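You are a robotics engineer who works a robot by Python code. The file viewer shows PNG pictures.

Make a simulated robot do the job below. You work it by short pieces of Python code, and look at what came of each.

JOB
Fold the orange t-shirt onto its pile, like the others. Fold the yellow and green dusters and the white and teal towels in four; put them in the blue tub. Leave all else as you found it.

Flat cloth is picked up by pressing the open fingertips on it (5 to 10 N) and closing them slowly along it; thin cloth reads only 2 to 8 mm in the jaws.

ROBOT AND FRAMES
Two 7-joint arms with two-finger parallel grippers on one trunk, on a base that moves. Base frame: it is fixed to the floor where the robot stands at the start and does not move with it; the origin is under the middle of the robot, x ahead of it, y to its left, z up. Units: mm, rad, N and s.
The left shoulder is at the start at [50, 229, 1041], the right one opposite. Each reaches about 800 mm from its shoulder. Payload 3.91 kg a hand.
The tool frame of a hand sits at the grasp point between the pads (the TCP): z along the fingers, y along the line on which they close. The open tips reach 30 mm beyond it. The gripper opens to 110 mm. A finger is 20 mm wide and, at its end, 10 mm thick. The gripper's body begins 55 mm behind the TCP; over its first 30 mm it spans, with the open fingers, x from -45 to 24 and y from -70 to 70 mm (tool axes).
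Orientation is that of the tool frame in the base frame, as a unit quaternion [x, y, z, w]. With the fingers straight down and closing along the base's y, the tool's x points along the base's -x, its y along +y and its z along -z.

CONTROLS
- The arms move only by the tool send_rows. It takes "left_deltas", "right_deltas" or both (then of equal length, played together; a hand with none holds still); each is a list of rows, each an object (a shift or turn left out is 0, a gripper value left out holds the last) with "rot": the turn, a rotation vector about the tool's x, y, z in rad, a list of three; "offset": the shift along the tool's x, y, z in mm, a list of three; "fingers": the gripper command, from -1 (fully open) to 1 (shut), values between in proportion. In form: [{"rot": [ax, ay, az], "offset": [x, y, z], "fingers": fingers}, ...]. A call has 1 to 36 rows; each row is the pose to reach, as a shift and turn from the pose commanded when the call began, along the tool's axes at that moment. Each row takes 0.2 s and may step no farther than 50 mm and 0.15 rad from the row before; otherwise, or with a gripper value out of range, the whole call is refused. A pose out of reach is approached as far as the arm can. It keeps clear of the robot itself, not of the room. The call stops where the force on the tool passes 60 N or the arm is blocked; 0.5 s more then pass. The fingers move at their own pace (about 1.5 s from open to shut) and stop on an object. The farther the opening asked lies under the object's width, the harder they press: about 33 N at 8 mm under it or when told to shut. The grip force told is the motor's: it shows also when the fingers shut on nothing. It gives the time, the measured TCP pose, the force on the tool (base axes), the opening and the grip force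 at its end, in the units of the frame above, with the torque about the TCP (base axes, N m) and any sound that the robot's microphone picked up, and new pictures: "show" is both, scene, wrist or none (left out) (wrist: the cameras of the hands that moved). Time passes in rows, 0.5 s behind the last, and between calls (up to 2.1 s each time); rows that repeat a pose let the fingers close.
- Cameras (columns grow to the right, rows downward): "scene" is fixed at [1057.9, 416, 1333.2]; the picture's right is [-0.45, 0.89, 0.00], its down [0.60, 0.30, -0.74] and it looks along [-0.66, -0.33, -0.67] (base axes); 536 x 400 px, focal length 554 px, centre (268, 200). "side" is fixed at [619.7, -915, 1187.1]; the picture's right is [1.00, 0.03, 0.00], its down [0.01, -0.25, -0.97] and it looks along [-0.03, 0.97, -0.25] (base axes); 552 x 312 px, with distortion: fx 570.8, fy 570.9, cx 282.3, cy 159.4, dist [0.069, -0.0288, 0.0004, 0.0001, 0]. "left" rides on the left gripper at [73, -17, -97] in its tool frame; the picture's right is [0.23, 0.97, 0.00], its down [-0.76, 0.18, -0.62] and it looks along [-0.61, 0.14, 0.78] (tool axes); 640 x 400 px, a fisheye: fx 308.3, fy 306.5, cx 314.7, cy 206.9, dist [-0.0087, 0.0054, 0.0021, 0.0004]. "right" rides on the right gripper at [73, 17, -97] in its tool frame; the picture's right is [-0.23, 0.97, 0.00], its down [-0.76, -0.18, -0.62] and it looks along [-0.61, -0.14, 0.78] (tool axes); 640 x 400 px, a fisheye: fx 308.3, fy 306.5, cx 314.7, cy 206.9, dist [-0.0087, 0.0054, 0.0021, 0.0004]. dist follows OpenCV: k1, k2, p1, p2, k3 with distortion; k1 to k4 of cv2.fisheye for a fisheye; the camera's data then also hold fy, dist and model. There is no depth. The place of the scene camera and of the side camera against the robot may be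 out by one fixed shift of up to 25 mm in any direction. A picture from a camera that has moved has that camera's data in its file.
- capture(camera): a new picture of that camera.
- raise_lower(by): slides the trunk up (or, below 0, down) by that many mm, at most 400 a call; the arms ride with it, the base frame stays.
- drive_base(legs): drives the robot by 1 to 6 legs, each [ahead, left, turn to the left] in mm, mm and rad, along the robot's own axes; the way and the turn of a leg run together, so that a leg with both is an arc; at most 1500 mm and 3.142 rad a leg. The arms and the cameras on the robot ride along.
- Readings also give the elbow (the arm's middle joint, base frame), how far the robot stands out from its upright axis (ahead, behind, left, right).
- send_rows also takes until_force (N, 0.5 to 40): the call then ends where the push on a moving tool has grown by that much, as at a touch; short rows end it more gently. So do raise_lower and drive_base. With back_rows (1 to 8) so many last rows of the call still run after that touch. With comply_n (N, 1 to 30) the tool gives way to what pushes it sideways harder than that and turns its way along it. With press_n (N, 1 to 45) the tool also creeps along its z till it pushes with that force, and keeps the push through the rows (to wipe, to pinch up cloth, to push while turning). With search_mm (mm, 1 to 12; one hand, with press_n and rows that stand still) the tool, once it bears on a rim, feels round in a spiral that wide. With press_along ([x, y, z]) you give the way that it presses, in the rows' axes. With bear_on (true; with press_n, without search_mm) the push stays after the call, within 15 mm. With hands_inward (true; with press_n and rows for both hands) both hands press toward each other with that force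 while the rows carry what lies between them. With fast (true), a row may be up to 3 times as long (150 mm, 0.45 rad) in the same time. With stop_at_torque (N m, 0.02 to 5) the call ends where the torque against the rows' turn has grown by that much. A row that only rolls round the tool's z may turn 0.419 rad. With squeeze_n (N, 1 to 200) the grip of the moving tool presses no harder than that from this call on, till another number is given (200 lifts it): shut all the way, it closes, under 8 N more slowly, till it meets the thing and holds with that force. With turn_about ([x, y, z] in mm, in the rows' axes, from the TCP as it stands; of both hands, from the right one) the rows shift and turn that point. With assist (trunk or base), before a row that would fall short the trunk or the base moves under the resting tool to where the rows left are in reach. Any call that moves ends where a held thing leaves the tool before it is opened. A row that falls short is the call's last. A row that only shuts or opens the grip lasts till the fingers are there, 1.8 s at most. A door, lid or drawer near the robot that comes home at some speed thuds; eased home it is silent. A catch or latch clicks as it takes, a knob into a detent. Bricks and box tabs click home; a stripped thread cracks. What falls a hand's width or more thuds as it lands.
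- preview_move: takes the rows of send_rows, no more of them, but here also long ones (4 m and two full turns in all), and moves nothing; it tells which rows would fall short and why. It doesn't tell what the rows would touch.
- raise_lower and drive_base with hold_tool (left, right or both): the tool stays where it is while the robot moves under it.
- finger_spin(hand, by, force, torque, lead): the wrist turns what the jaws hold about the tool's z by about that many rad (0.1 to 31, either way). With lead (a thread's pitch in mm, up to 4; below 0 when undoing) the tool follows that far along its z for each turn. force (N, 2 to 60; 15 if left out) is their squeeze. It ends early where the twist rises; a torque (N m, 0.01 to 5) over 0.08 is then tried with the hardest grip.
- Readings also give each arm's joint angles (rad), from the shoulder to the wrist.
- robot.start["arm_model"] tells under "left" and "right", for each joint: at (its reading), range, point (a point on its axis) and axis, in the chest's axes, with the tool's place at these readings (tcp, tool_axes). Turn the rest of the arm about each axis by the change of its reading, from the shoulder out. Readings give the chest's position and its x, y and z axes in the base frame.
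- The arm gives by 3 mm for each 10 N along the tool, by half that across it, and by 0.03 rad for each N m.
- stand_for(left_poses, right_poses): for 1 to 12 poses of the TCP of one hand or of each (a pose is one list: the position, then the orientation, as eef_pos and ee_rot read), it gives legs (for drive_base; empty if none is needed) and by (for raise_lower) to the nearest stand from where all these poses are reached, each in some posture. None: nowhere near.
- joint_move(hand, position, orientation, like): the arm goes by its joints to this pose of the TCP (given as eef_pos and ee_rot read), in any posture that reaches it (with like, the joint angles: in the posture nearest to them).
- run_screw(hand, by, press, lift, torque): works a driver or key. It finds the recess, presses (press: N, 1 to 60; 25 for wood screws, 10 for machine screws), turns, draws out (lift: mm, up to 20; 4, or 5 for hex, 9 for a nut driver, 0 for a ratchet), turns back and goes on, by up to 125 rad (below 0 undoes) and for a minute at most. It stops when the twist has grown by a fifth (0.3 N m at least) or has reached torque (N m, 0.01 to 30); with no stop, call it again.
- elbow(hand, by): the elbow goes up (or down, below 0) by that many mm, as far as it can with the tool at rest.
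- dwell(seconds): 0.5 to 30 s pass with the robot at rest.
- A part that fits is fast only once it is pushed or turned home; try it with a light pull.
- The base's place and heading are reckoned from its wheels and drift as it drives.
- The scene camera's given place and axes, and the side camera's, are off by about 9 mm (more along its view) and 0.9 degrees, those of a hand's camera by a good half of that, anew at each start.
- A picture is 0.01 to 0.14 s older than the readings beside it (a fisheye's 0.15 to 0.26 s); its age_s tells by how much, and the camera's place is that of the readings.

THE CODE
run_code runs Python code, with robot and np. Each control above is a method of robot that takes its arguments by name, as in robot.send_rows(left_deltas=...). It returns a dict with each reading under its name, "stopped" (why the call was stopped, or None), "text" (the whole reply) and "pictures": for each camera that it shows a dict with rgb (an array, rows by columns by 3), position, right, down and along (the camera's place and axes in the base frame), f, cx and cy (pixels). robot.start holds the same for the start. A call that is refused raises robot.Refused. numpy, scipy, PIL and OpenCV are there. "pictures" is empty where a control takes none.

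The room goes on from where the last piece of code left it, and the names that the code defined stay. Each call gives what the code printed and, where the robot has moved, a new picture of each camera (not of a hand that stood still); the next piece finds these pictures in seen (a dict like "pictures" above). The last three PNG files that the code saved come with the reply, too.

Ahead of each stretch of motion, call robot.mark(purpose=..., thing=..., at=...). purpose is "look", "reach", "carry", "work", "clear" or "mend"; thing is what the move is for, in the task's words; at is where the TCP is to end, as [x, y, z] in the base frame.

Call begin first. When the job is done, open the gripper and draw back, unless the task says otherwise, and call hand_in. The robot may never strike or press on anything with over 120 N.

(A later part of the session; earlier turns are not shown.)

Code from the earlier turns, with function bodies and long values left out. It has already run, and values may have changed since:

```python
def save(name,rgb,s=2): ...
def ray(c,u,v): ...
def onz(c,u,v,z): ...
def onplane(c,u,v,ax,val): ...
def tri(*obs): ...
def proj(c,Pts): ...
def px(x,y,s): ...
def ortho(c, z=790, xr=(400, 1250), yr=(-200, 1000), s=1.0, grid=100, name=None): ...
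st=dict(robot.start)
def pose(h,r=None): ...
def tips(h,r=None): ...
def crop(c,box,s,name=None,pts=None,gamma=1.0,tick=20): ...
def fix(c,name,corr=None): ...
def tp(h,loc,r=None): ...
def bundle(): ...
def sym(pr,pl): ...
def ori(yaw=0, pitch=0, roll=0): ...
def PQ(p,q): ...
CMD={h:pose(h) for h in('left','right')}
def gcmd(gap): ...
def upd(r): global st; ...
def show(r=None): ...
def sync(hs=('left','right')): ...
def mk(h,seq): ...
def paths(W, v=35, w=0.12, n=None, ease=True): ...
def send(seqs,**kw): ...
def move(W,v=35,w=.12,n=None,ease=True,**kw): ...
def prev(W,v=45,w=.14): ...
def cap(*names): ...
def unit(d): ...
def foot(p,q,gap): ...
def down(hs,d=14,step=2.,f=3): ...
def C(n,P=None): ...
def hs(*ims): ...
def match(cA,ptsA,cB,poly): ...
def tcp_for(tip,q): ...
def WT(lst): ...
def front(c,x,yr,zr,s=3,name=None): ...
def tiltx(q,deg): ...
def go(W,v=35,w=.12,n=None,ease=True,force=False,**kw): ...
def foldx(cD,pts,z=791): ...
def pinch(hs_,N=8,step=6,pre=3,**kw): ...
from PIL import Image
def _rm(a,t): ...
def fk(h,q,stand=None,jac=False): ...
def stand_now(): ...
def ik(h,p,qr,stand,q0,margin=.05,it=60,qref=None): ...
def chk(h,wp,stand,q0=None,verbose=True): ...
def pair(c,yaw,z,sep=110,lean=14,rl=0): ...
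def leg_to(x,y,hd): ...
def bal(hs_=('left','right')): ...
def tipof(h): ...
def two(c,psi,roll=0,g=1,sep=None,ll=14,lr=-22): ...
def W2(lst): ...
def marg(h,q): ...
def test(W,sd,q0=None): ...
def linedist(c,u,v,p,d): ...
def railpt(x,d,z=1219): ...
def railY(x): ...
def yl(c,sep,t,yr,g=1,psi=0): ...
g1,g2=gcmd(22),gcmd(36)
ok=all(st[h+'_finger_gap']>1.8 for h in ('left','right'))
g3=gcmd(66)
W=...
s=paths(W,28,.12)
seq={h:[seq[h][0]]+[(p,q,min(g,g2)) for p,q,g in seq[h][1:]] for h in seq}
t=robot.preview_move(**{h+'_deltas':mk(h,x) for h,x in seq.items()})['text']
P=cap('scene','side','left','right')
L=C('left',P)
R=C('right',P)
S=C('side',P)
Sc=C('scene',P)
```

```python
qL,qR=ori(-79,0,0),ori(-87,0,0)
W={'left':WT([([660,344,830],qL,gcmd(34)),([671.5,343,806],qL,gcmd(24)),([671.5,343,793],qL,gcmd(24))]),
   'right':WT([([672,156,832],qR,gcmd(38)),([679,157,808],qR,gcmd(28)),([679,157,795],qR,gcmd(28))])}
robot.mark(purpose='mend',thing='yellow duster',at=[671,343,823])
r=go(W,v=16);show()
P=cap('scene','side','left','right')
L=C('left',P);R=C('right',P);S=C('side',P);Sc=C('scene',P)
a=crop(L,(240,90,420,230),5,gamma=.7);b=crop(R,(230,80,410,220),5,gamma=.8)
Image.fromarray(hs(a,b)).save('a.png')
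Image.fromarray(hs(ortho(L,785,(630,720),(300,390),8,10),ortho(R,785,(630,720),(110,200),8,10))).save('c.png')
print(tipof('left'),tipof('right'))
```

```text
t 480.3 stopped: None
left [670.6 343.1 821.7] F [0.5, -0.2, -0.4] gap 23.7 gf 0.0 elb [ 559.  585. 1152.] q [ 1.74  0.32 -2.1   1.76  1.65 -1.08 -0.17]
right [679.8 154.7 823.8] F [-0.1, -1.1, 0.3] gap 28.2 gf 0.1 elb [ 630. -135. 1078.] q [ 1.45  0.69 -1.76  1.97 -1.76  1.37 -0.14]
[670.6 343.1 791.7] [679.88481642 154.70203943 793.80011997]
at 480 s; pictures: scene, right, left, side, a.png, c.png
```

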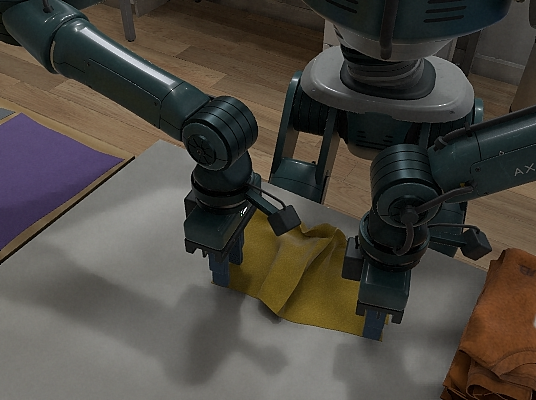

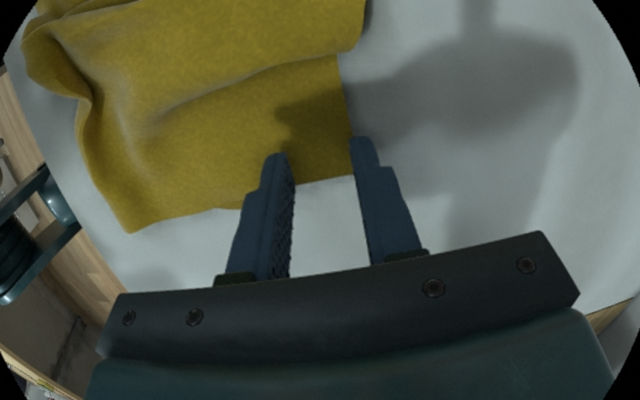

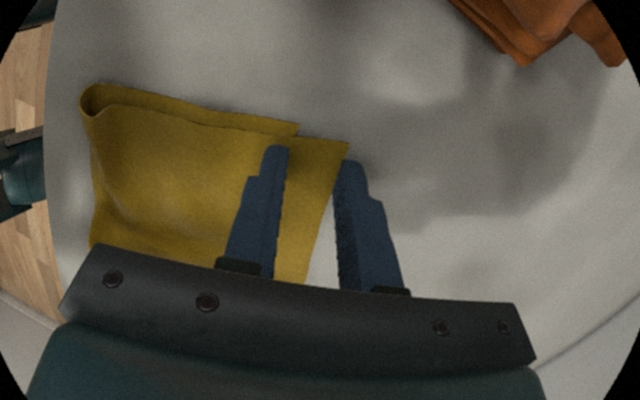

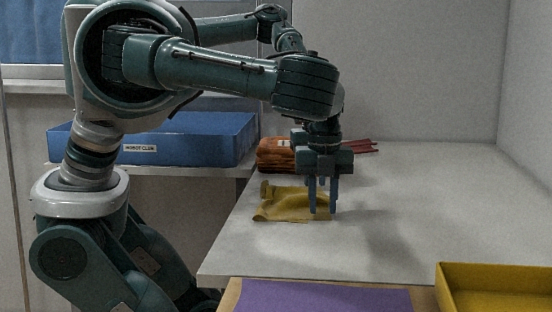

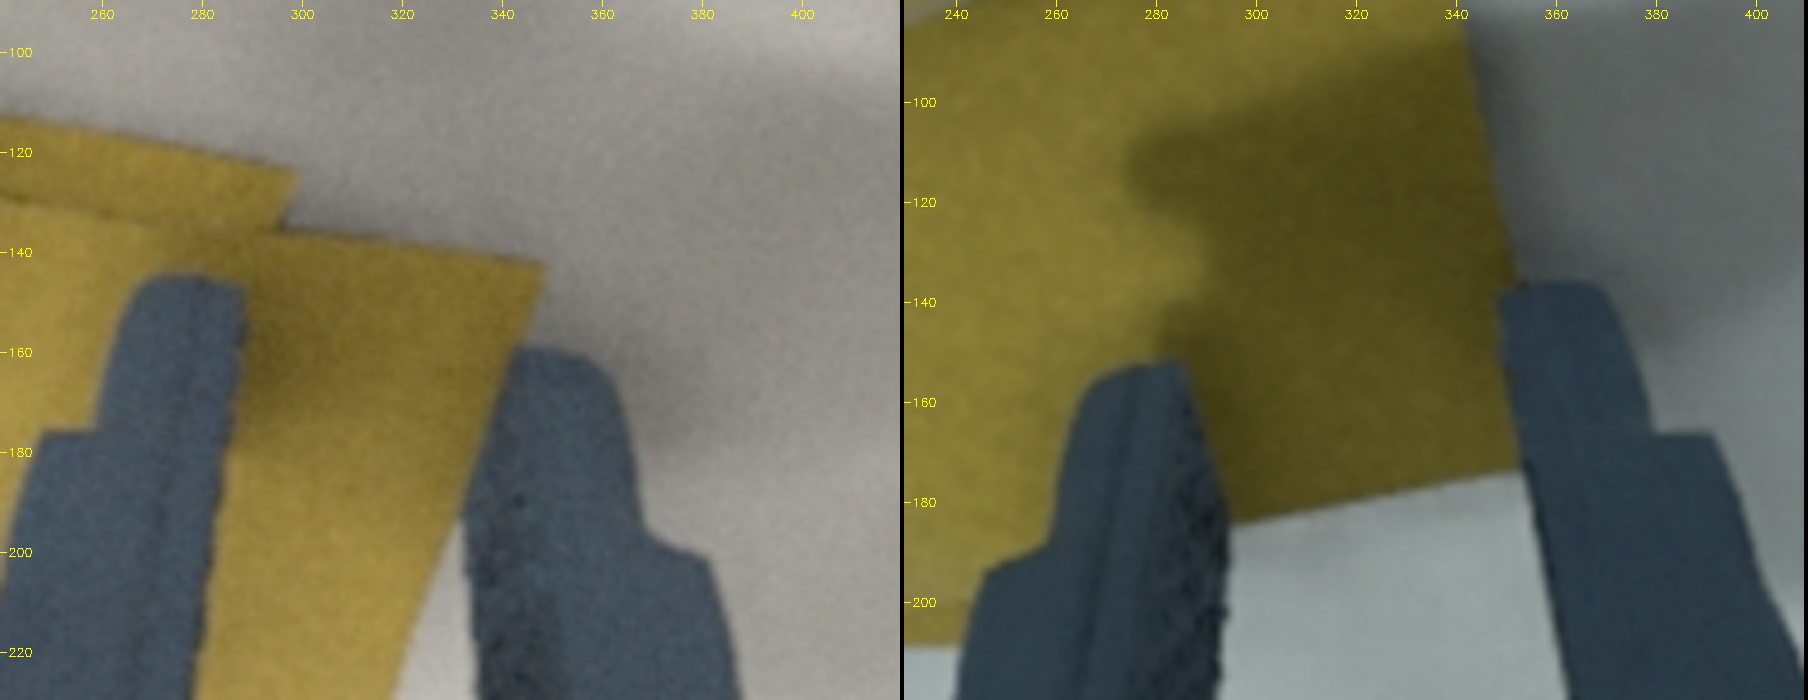

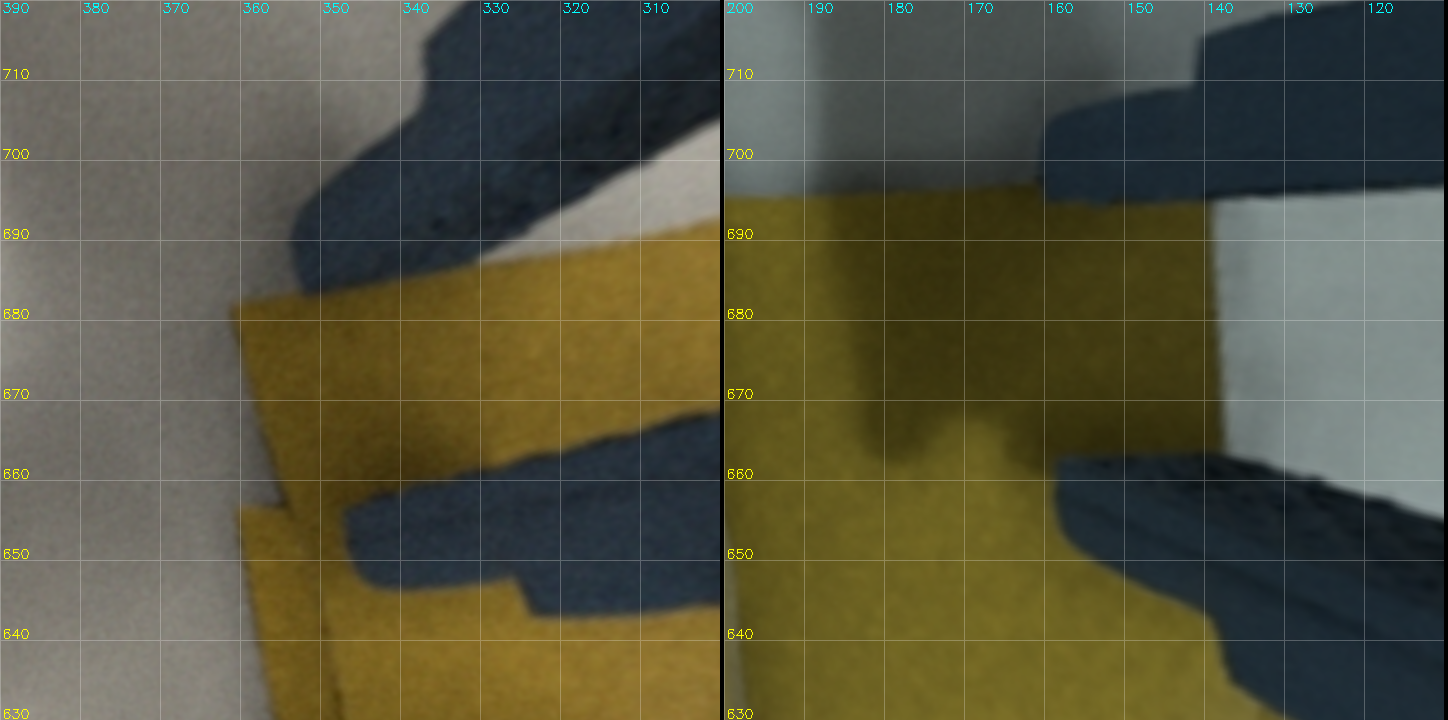

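```python
robot.mark(purpose='mend',thing='yellow duster',at=[671,343,812])
r=down(('left','right'),14);show()
r=pinch(('left','right'),N=8,step=4);show();print(tipof('left'),tipof('right'))
W={'left':WT([([669,344,800],qL,1),([655,351,835],ori(-83,0,0),1)]),
   'right':WT([([677,155,802],qR,1),([659,146,837],ori(-88,0,0),1)])}
r=go(W,v=14);show()
P=cap('scene','side','left','right')
L=C('left',P);R=C('right',P);S=C('side',P);Sc=C('scene',P)
a=crop(Sc,(180,170,450,370),4,'a.png',gamma=.8)
b=crop(S,(235,160,355,240),8,'b.png',gamma=.8)
```

```text
t 482.0 stopped: stopped in row 6 (left hand): the force on the tool changed by as much as was asked; the commanded pose now lies on the row's line, as far along as the tool got
left [670.4 343.  814.7] F [0.6, 0.3, 0.7] gap 23.7 gf 0.0 elb [ 560.  584. 1147.] q [ 1.72  0.32 -2.1   1.75  1.64 -1.07 -0.17]
right [678.9 155.3 815. ] F [0.1, -1.0, 0.1] gap 28.2 gf 0.0 elb [ 630. -134. 1073.] q [ 1.44  0.69 -1.76  1.96 -1.78  1.35 -0.14]
t 489.5 stopped: None
left [670.  342.8 814.3] F [-0.8, -1.0, 7.8] gap 0.0 gf 25.8 elb [ 560.  585. 1145.] q [ 1.72  0.32 -2.1   1.75  1.64 -1.07 -0.17]
right [680.2 155.9 813.6] F [0.5, -1.5, 7.9] gap 2.2 gf 16.4 elb [ 631. -133. 1072.] q [ 1.43  0.68 -1.76  1.95 -1.78  1.35 -0.15]
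[670.0160765  342.63107683 784.3004799 ] [680.32627285 155.94529026 783.60029994]
t 491.3 stopped: None
left [655.2 351.3 863.6] F [0.3, 0.2, -0.4] gap 0.0 gf 25.5 elb [ 546.  603. 1173.] q [ 1.82  0.39 -2.04  1.87  1.69 -1.16 -0.22]
right [658.1 145.8 866.1] F [0.4, -1.0, 0.1] gap 2.2 gf 16.8 elb [ 624. -151. 1095.] q [ 1.52  0.75 -1.7   2.1  -1.69  1.45 -0.08]
at 491 s; pictures: scene, right, left, side, a.png, b.png
```

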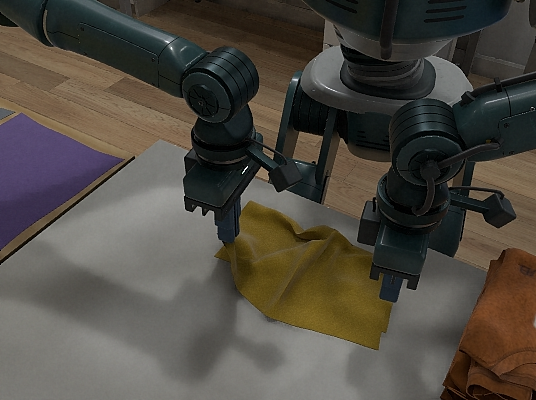

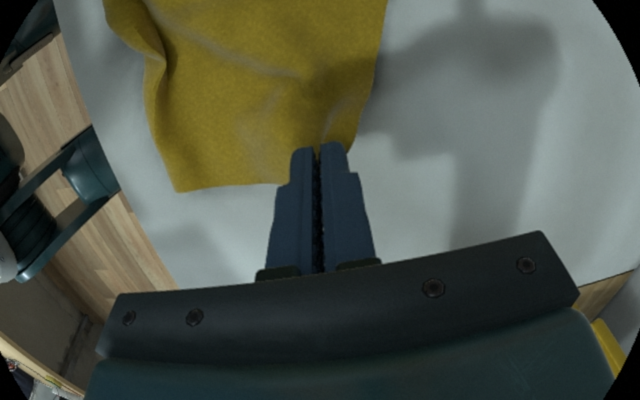

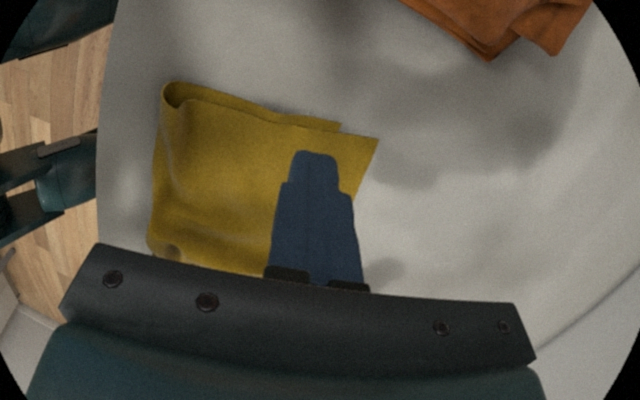

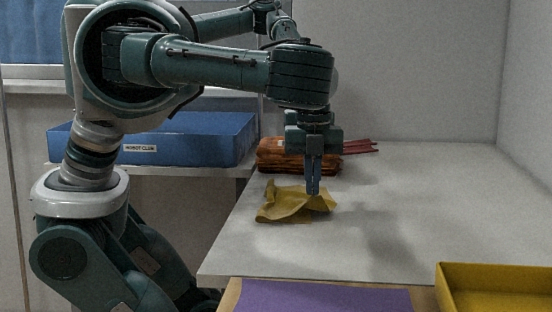

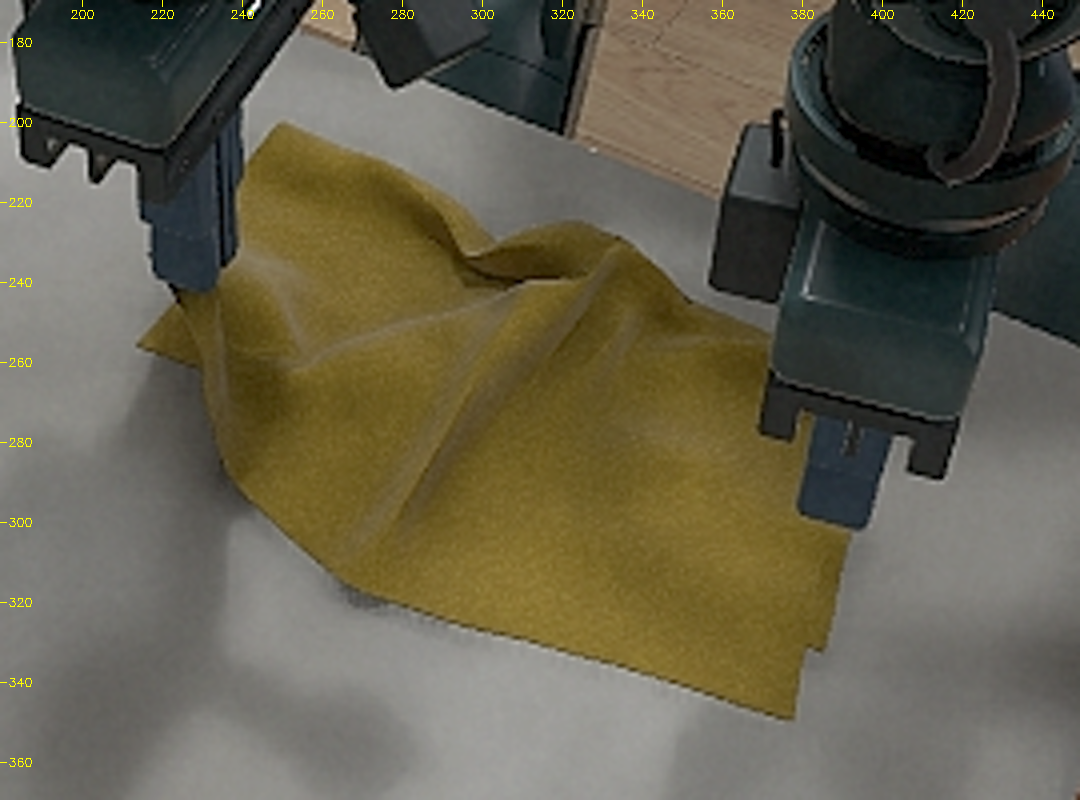

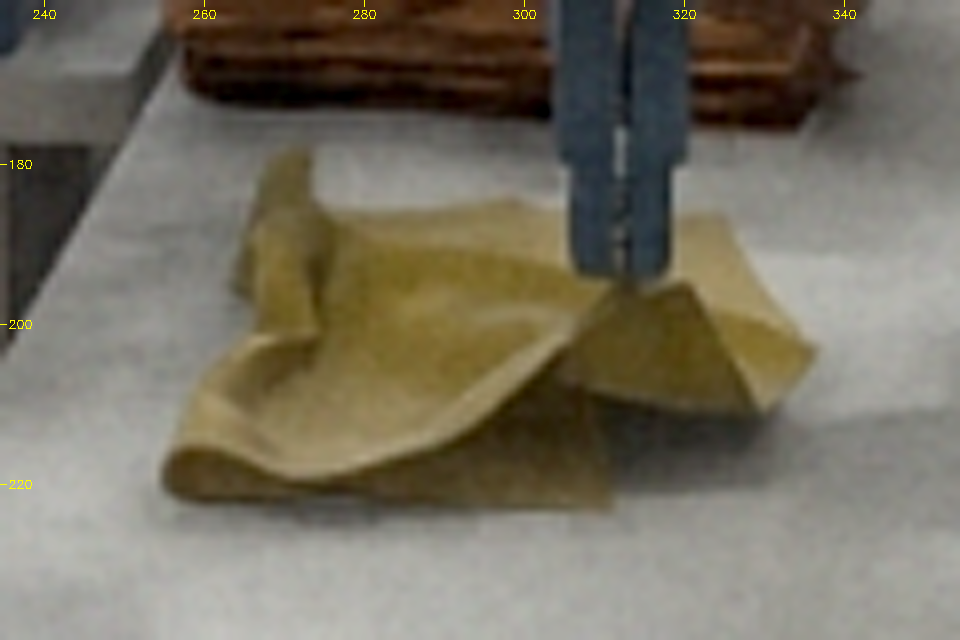

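```python
Image.fromarray(hs(ortho(L,785,(630,730),(280,380),8,10),ortho(Sc,785,(630,730),(280,380),8,10))).save('c.png')
```

```text
at 491 s; pictures: c.png
```

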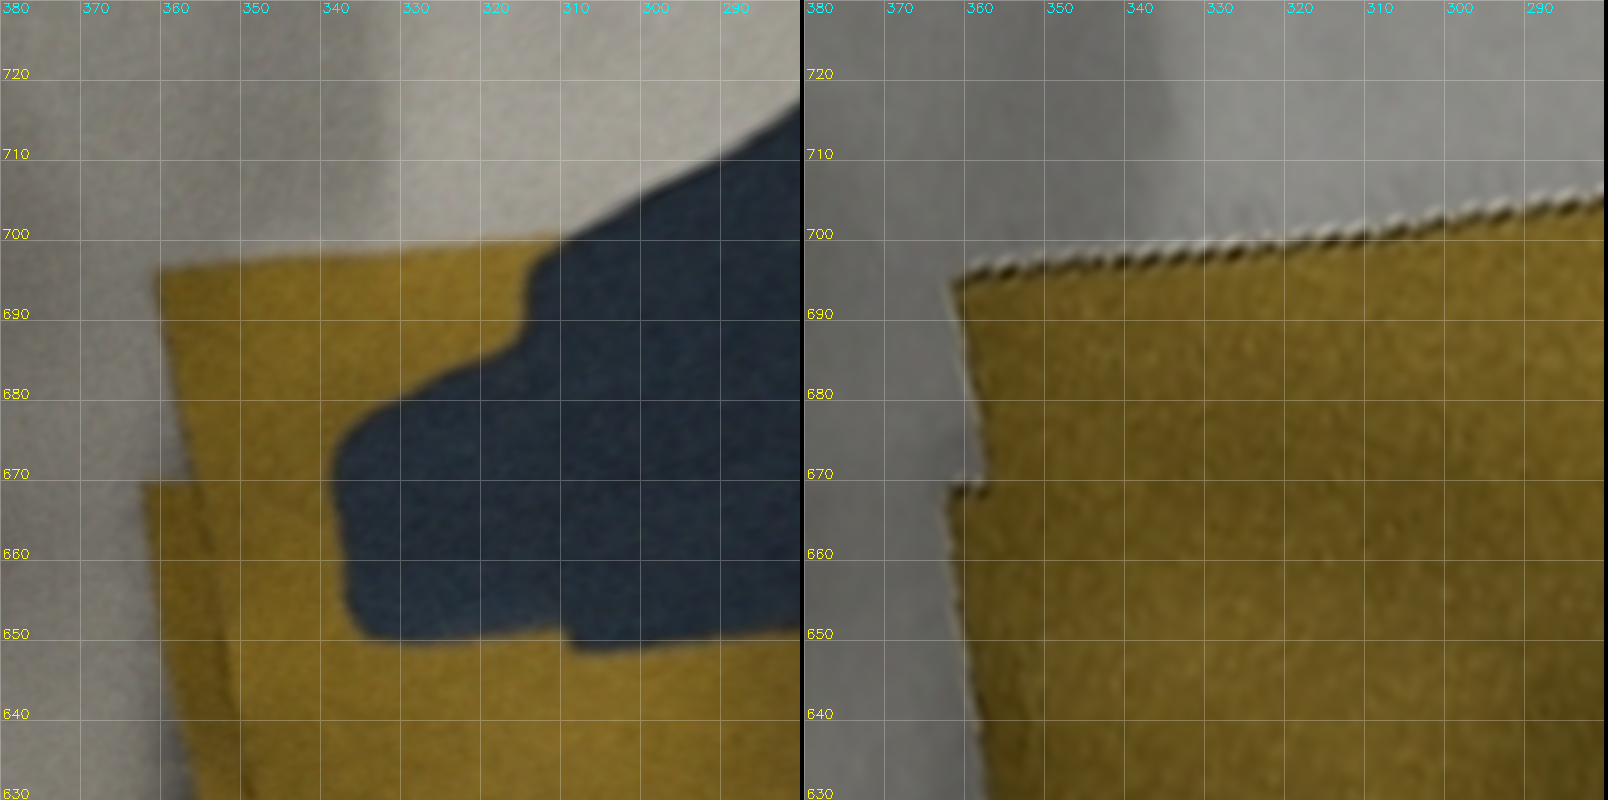

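```python
qL=ori(0,0,0);g=gcmd(32)
W={'left':WT([([680,340,830],ori(-25,0,0),g),([690,335,808],qL,g),([690,335,793],qL,g)])}
robot.mark(purpose='mend',thing='yellow duster',at=[690,335,814])
r=go(W,v=16,w=.14)
r=down(('left',),14);show()
P=cap('left');L=C('left',P)
ortho(L,785,(640,740),(285,385),7,10,'a.png')
r=pinch(('left',),N=8,step=5.5);show();print(tipof('left'))
P=cap('scene','side','left','right')
L=C('left',P);R=C('right',P);S=C('side',P);Sc=C('scene',P)
b=crop(L,(220,70,420,260),5,'b.png',gamma=.8)
```

```text
t 496.0 stopped: stopped in row 6 (left hand): the force on the tool changed by as much as was asked; the commanded pose now lies on the row's line, as far along as the tool got
left [690.2 334.9 814.1] F [0.2, 0.1, 1.0] gap 31.4 gf 0.1 elb [ 567.  564. 1155.] q [ 1.75  0.24 -2.15  1.66  1.72 -1.03  1.16]
right [658.  145.9 865.6] F [0.0, -1.0, 0.1] gap 2.2 gf 15.6 elb [ 624. -150. 1095.] q [ 1.51  0.75 -1.7   2.1  -1.69  1.44 -0.08]
t 498.3 stopped: None
left [691.2 334.2 813.8] F [0.0, -0.3, 7.9] gap 1.6 gf 32.5 elb [ 567.  564. 1154.] q [ 1.74  0.25 -2.14  1.66  1.72 -1.03  1.15]
right [657.8 145.8 865.8] F [0.1, -0.9, 0.2] gap 2.2 gf 16.2 elb [ 624. -150. 1095.] q [ 1.51  0.75 -1.7   2.1  -1.69  1.44 -0.08]
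[691.37963605 334.01964397 783.80107998]
at 498 s; pictures: scene, left, side, a.png, b.png
```

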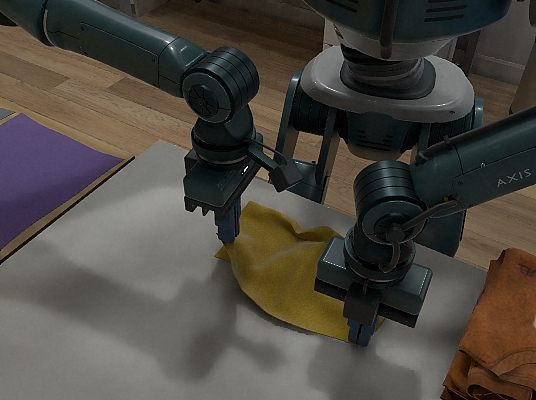

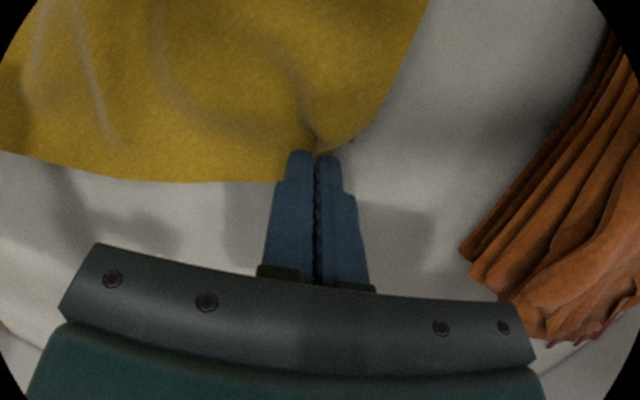

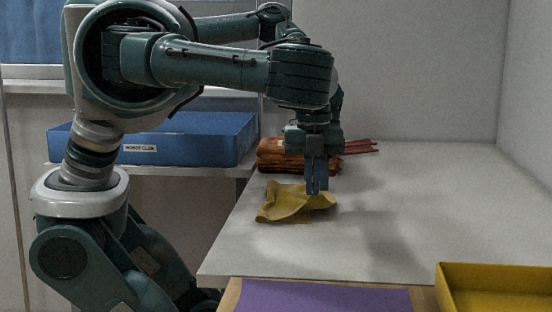

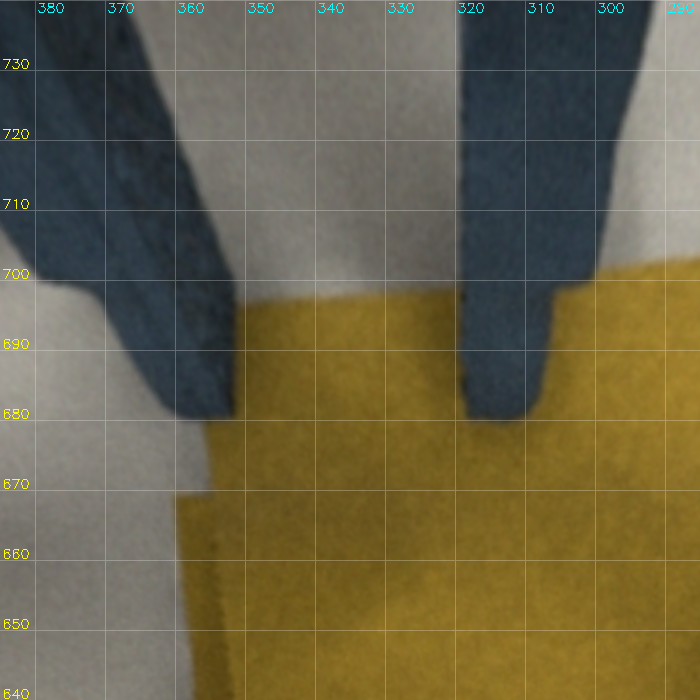

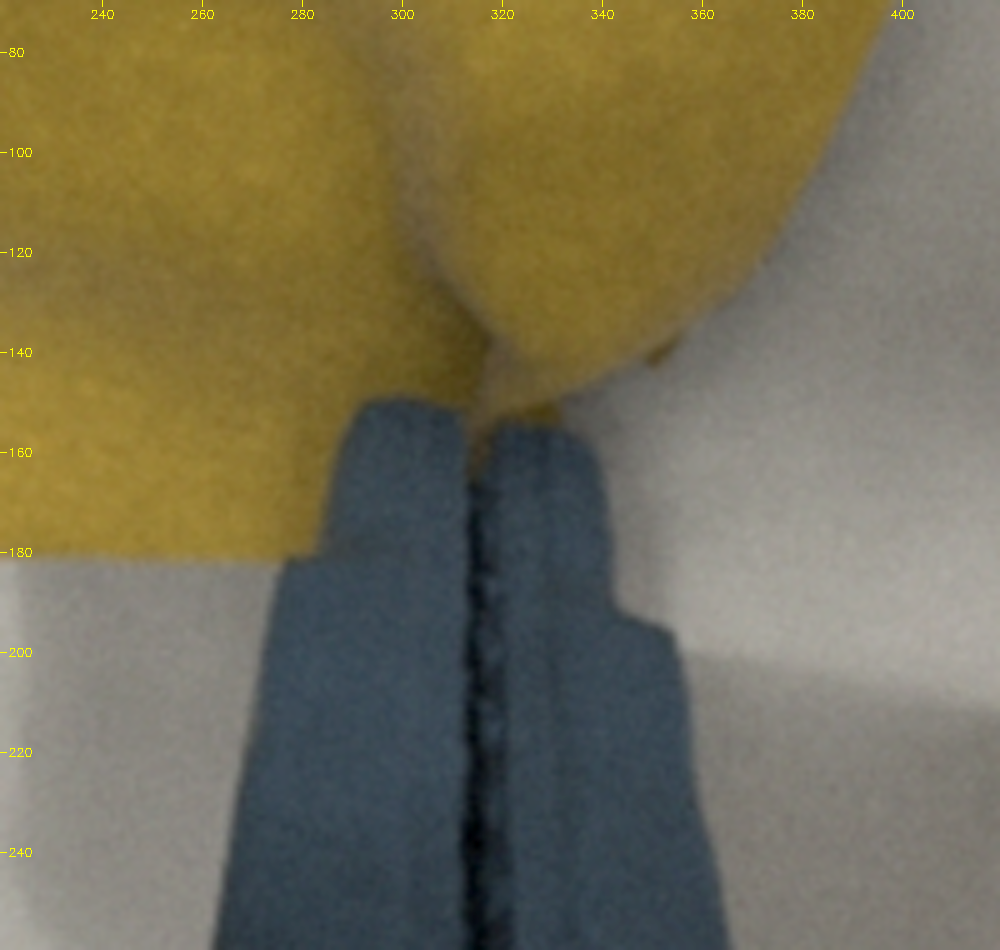

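```python
qL=ori(0,0,0);qR=ori(-90,0,0)
def yc(x,z,y=250,sep=212,dz=10,dx=8,pl=0,rr=0):
    return ([x+dx,y+sep/2,z+dz],ori(0,pl,0),1),([x,y-sep/2,z],ori(-90,0,rr),1)
W=W2([(([686,338,815],qL,1),([660,145,842],qR,1)),yc(670,880,246,204),yc(695,970,248,210),yc(740,1045),yc(780,1052)])
robot.mark(purpose='mend',thing='yellow duster',at=[784,250,1087])
r=go(W,v=26);show()
P=cap('scene','side','left','right')
L=C('left',P);R=C('right',P);S=C('side',P);Sc=C('scene',P)
b=crop(S,(290,30,450,240),5,'b.png',gamma=.8)
```

```text
t 501.6 stopped: None
left [ 787.4  357.1 1090.6] F [0.7, -0.2, -0.7] gap 1.6 gf 32.7 elb [ 545.  533. 1253.] q [ 2.07  0.16 -1.88  1.08  2.1  -1.63  0.68]
right [ 779.2  143.4 1080.5] F [0.1, -0.8, 0.2] gap 2.2 gf 16.0 elb [ 631. -108. 1200.] q [ 1.9   0.59 -1.55  1.49 -1.3   1.79 -0.47]
at 502 s; pictures: scene, right, left, side, b.png
```

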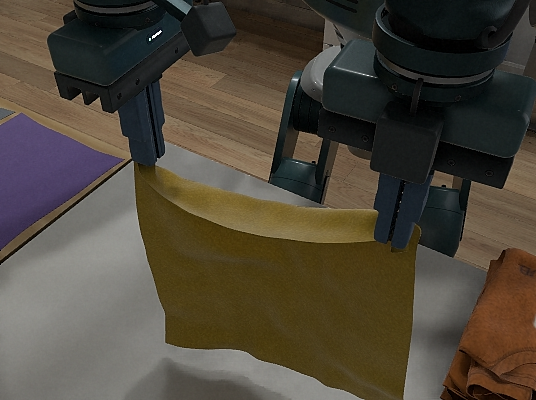

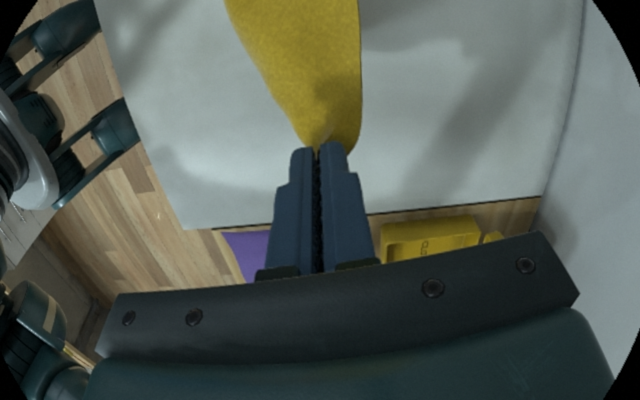

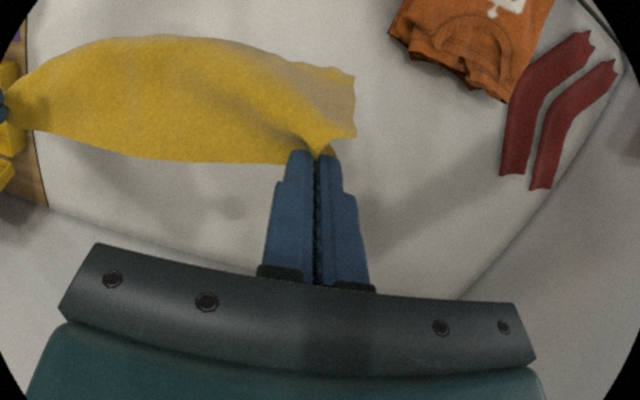

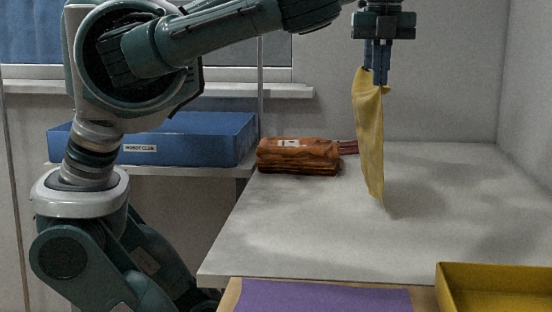

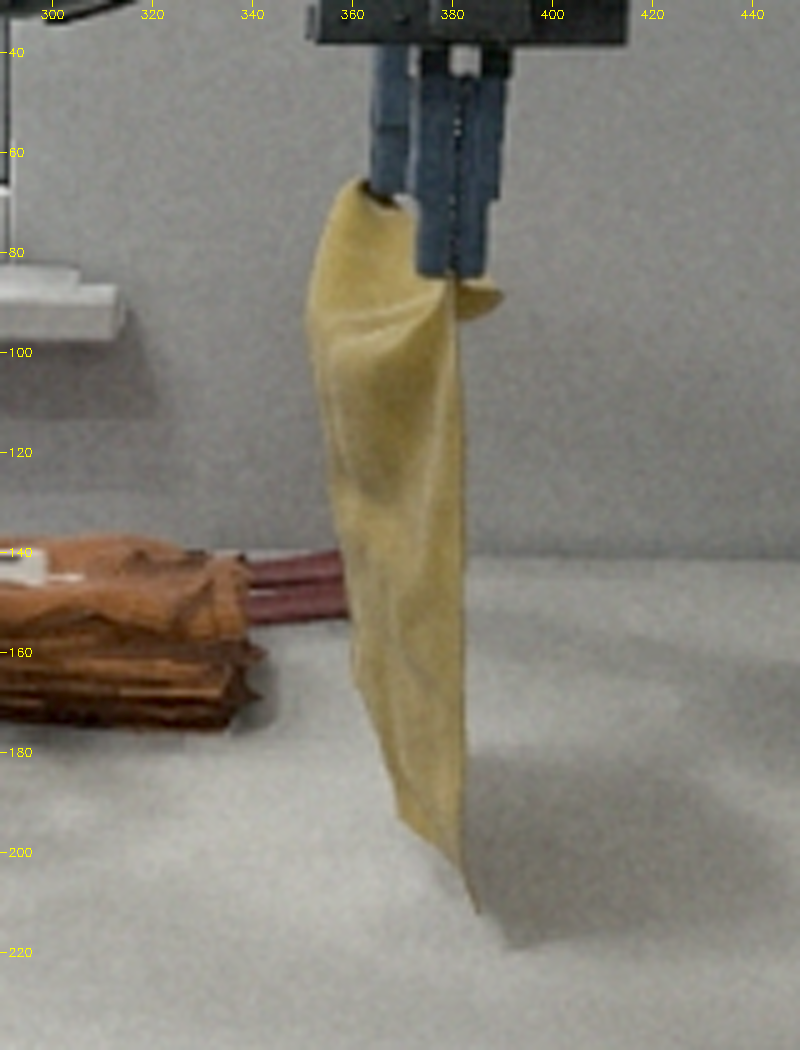

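```python
print(tri([(S,385,212),(Sc,166,343)]) if 0 else '')
print('RB',onplane(S,385,212,1,132).round(),onplane(Sc,166,343,0,797).round())
print('LB',onplane(S,360,164,1,385).round(),onplane(L,354,76,2,820).round(),onplane(L,354,76,2,805).round())
crop(L,(200,30,400,180),5,'a.png',gamma=.8)
```

```text
RB [799. 132. 804.] [797. 139. 784.]
LB [778. 385. 832.] [788. 408. 820.] [791. 411. 805.]
at 502 s; pictures: a.png
```

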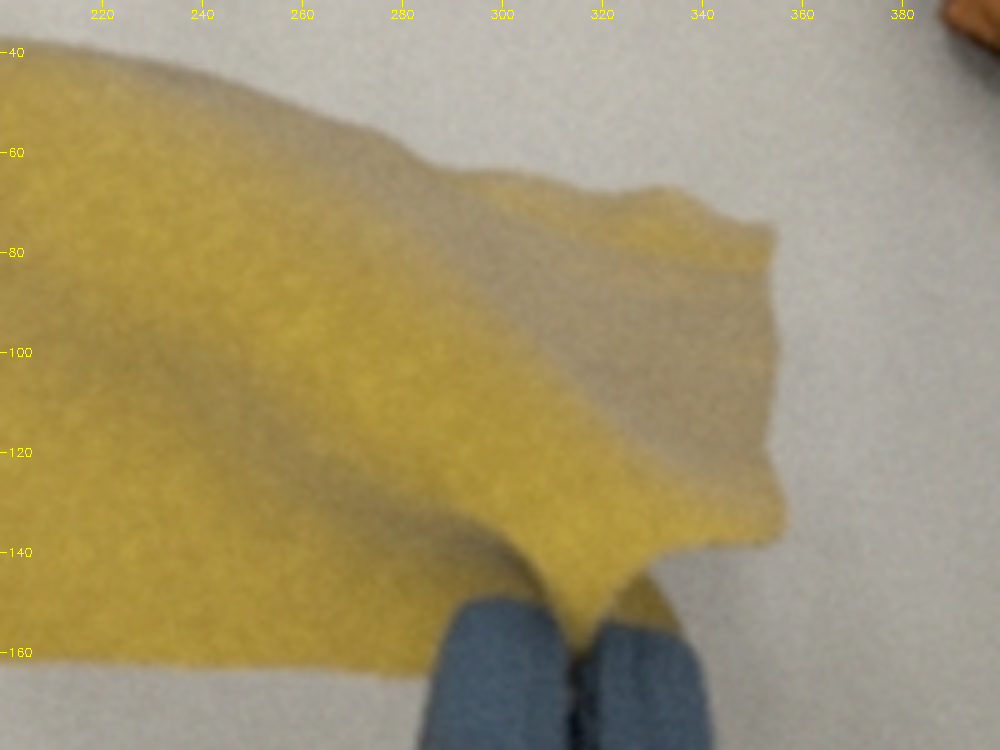

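```python
kk=dict(dz=-12,dx=10)
W=W2([yc(762,1040,248,dz=-6,dx=9),yc(725,1015,244,**kk),yc(675,970,240,**kk),yc(625,928,238,**kk),yc(598,903,238,**kk)])
robot.mark(purpose='mend',thing='yellow duster',at=[603,238,927])
r=go(W,v=22);show()
P=cap('scene','side','left','right')
L=C('left',P);R=C('right',P);S=C('side',P);Sc=C('scene',P)
a=ortho(Sc,785,(520,780),(80,420),3,50,'a.png')
b=crop(S,(245,115,385,240),7,'b.png',gamma=.8)
```

```text
t 504.8 stopped: None
left [606.7 345.3 920. ] F [1.0, 0.1, -0.7] gap 1.6 gf 32.8 elb [ 523.  608. 1231.] q [ 2.02  0.42 -2.05  2.07  1.82 -1.14  1.33]
right [596.7 132.  931.8] F [0.3, -1.0, 0.0] gap 2.2 gf 16.3 elb [ 612. -168. 1141.] q [ 1.71  0.82 -1.68  2.35 -1.51  1.5   0.12]
at 505 s; pictures: scene, right, left, side, a.png, b.png
```

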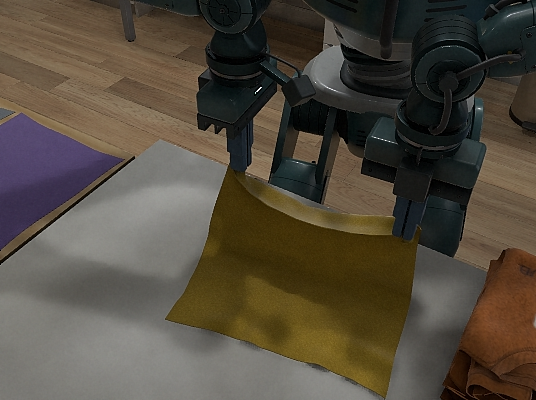

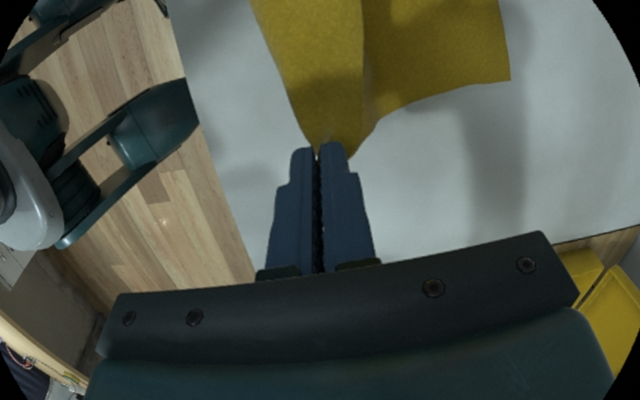

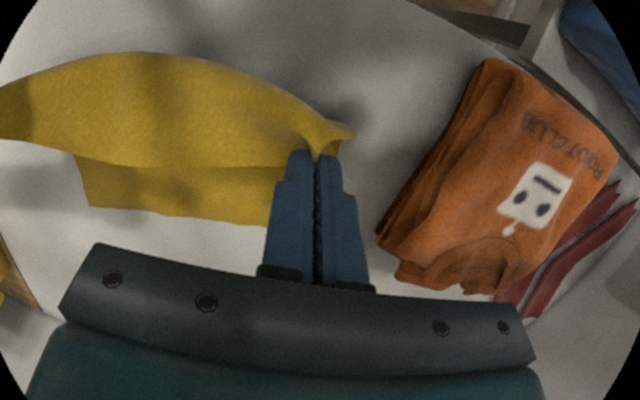

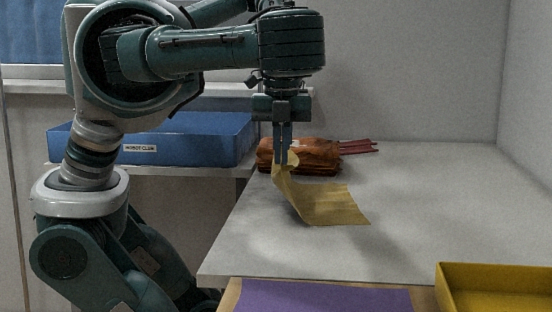

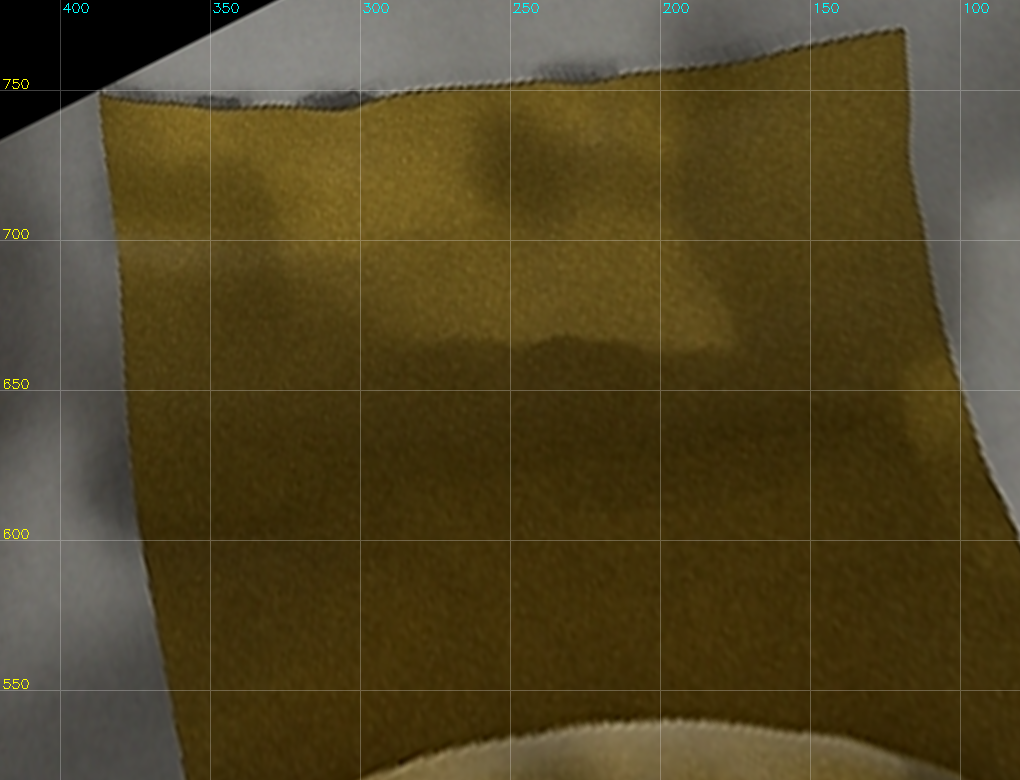

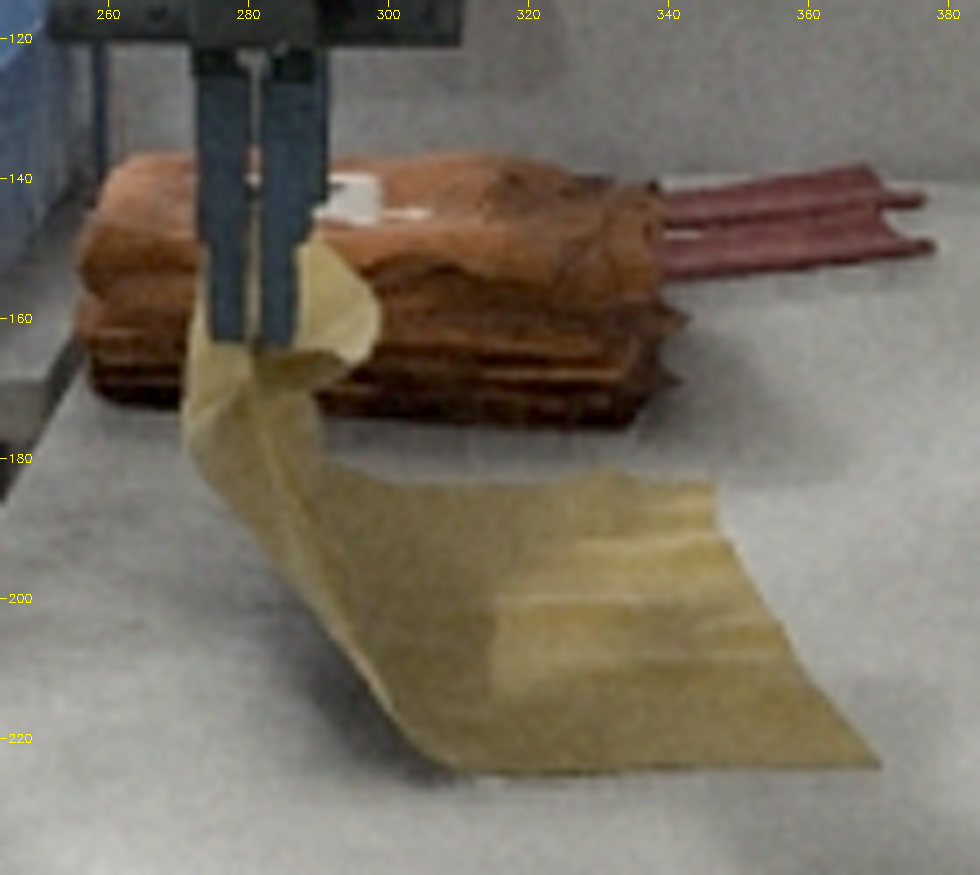

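```python
def yy(xr,zr,xl,zl,yr=131,yl=343,a=4):
    return ([xl,yl,zl],ori(a,0,0),1),([xr,yr,zr],ori(-90+a,0,0),1)
W=W2([yy(635,890,635,880,127,339,2),yy(682,865,680,858,128,340),yy(718,832,717,827,130,342),yy(733,810,732,808)])
robot.mark(purpose='work',thing='yellow duster',at=[733,237,839])
r=go(W,v=18);show()
P=cap('scene','side','left','right')
L=C('left',P);R=C('right',P);S=C('side',P);Sc=C('scene',P)
a=ortho(Sc,785,(570,800),(80,420),3,50,'a.png')
b=crop(S,(275,160,385,240),9,'b.png',gamma=.8)
Image.fromarray(hs(ortho(L,785,(590,800),(290,420),4,20),ortho(R,785,(590,800),(80,210),4,20))).save('c.png')
```

```text
t 507.5 stopped: None
left [731.  344.1 837. ] F [0.4, -0.1, -0.7] gap 1.6 gf 33.3 elb [ 568.  561. 1156.] q [ 1.75  0.24 -2.1   1.5   1.8  -1.11  1.07]
right [731.9 130.9 839. ] F [0.3, -1.0, 0.0] gap 2.2 gf 15.8 elb [ 627. -144. 1093.] q [ 1.51  0.73 -1.76  1.82 -1.67  1.36 -0.36]
at 507 s; pictures: scene, right, left, side, a.png, b.png, c.png
```

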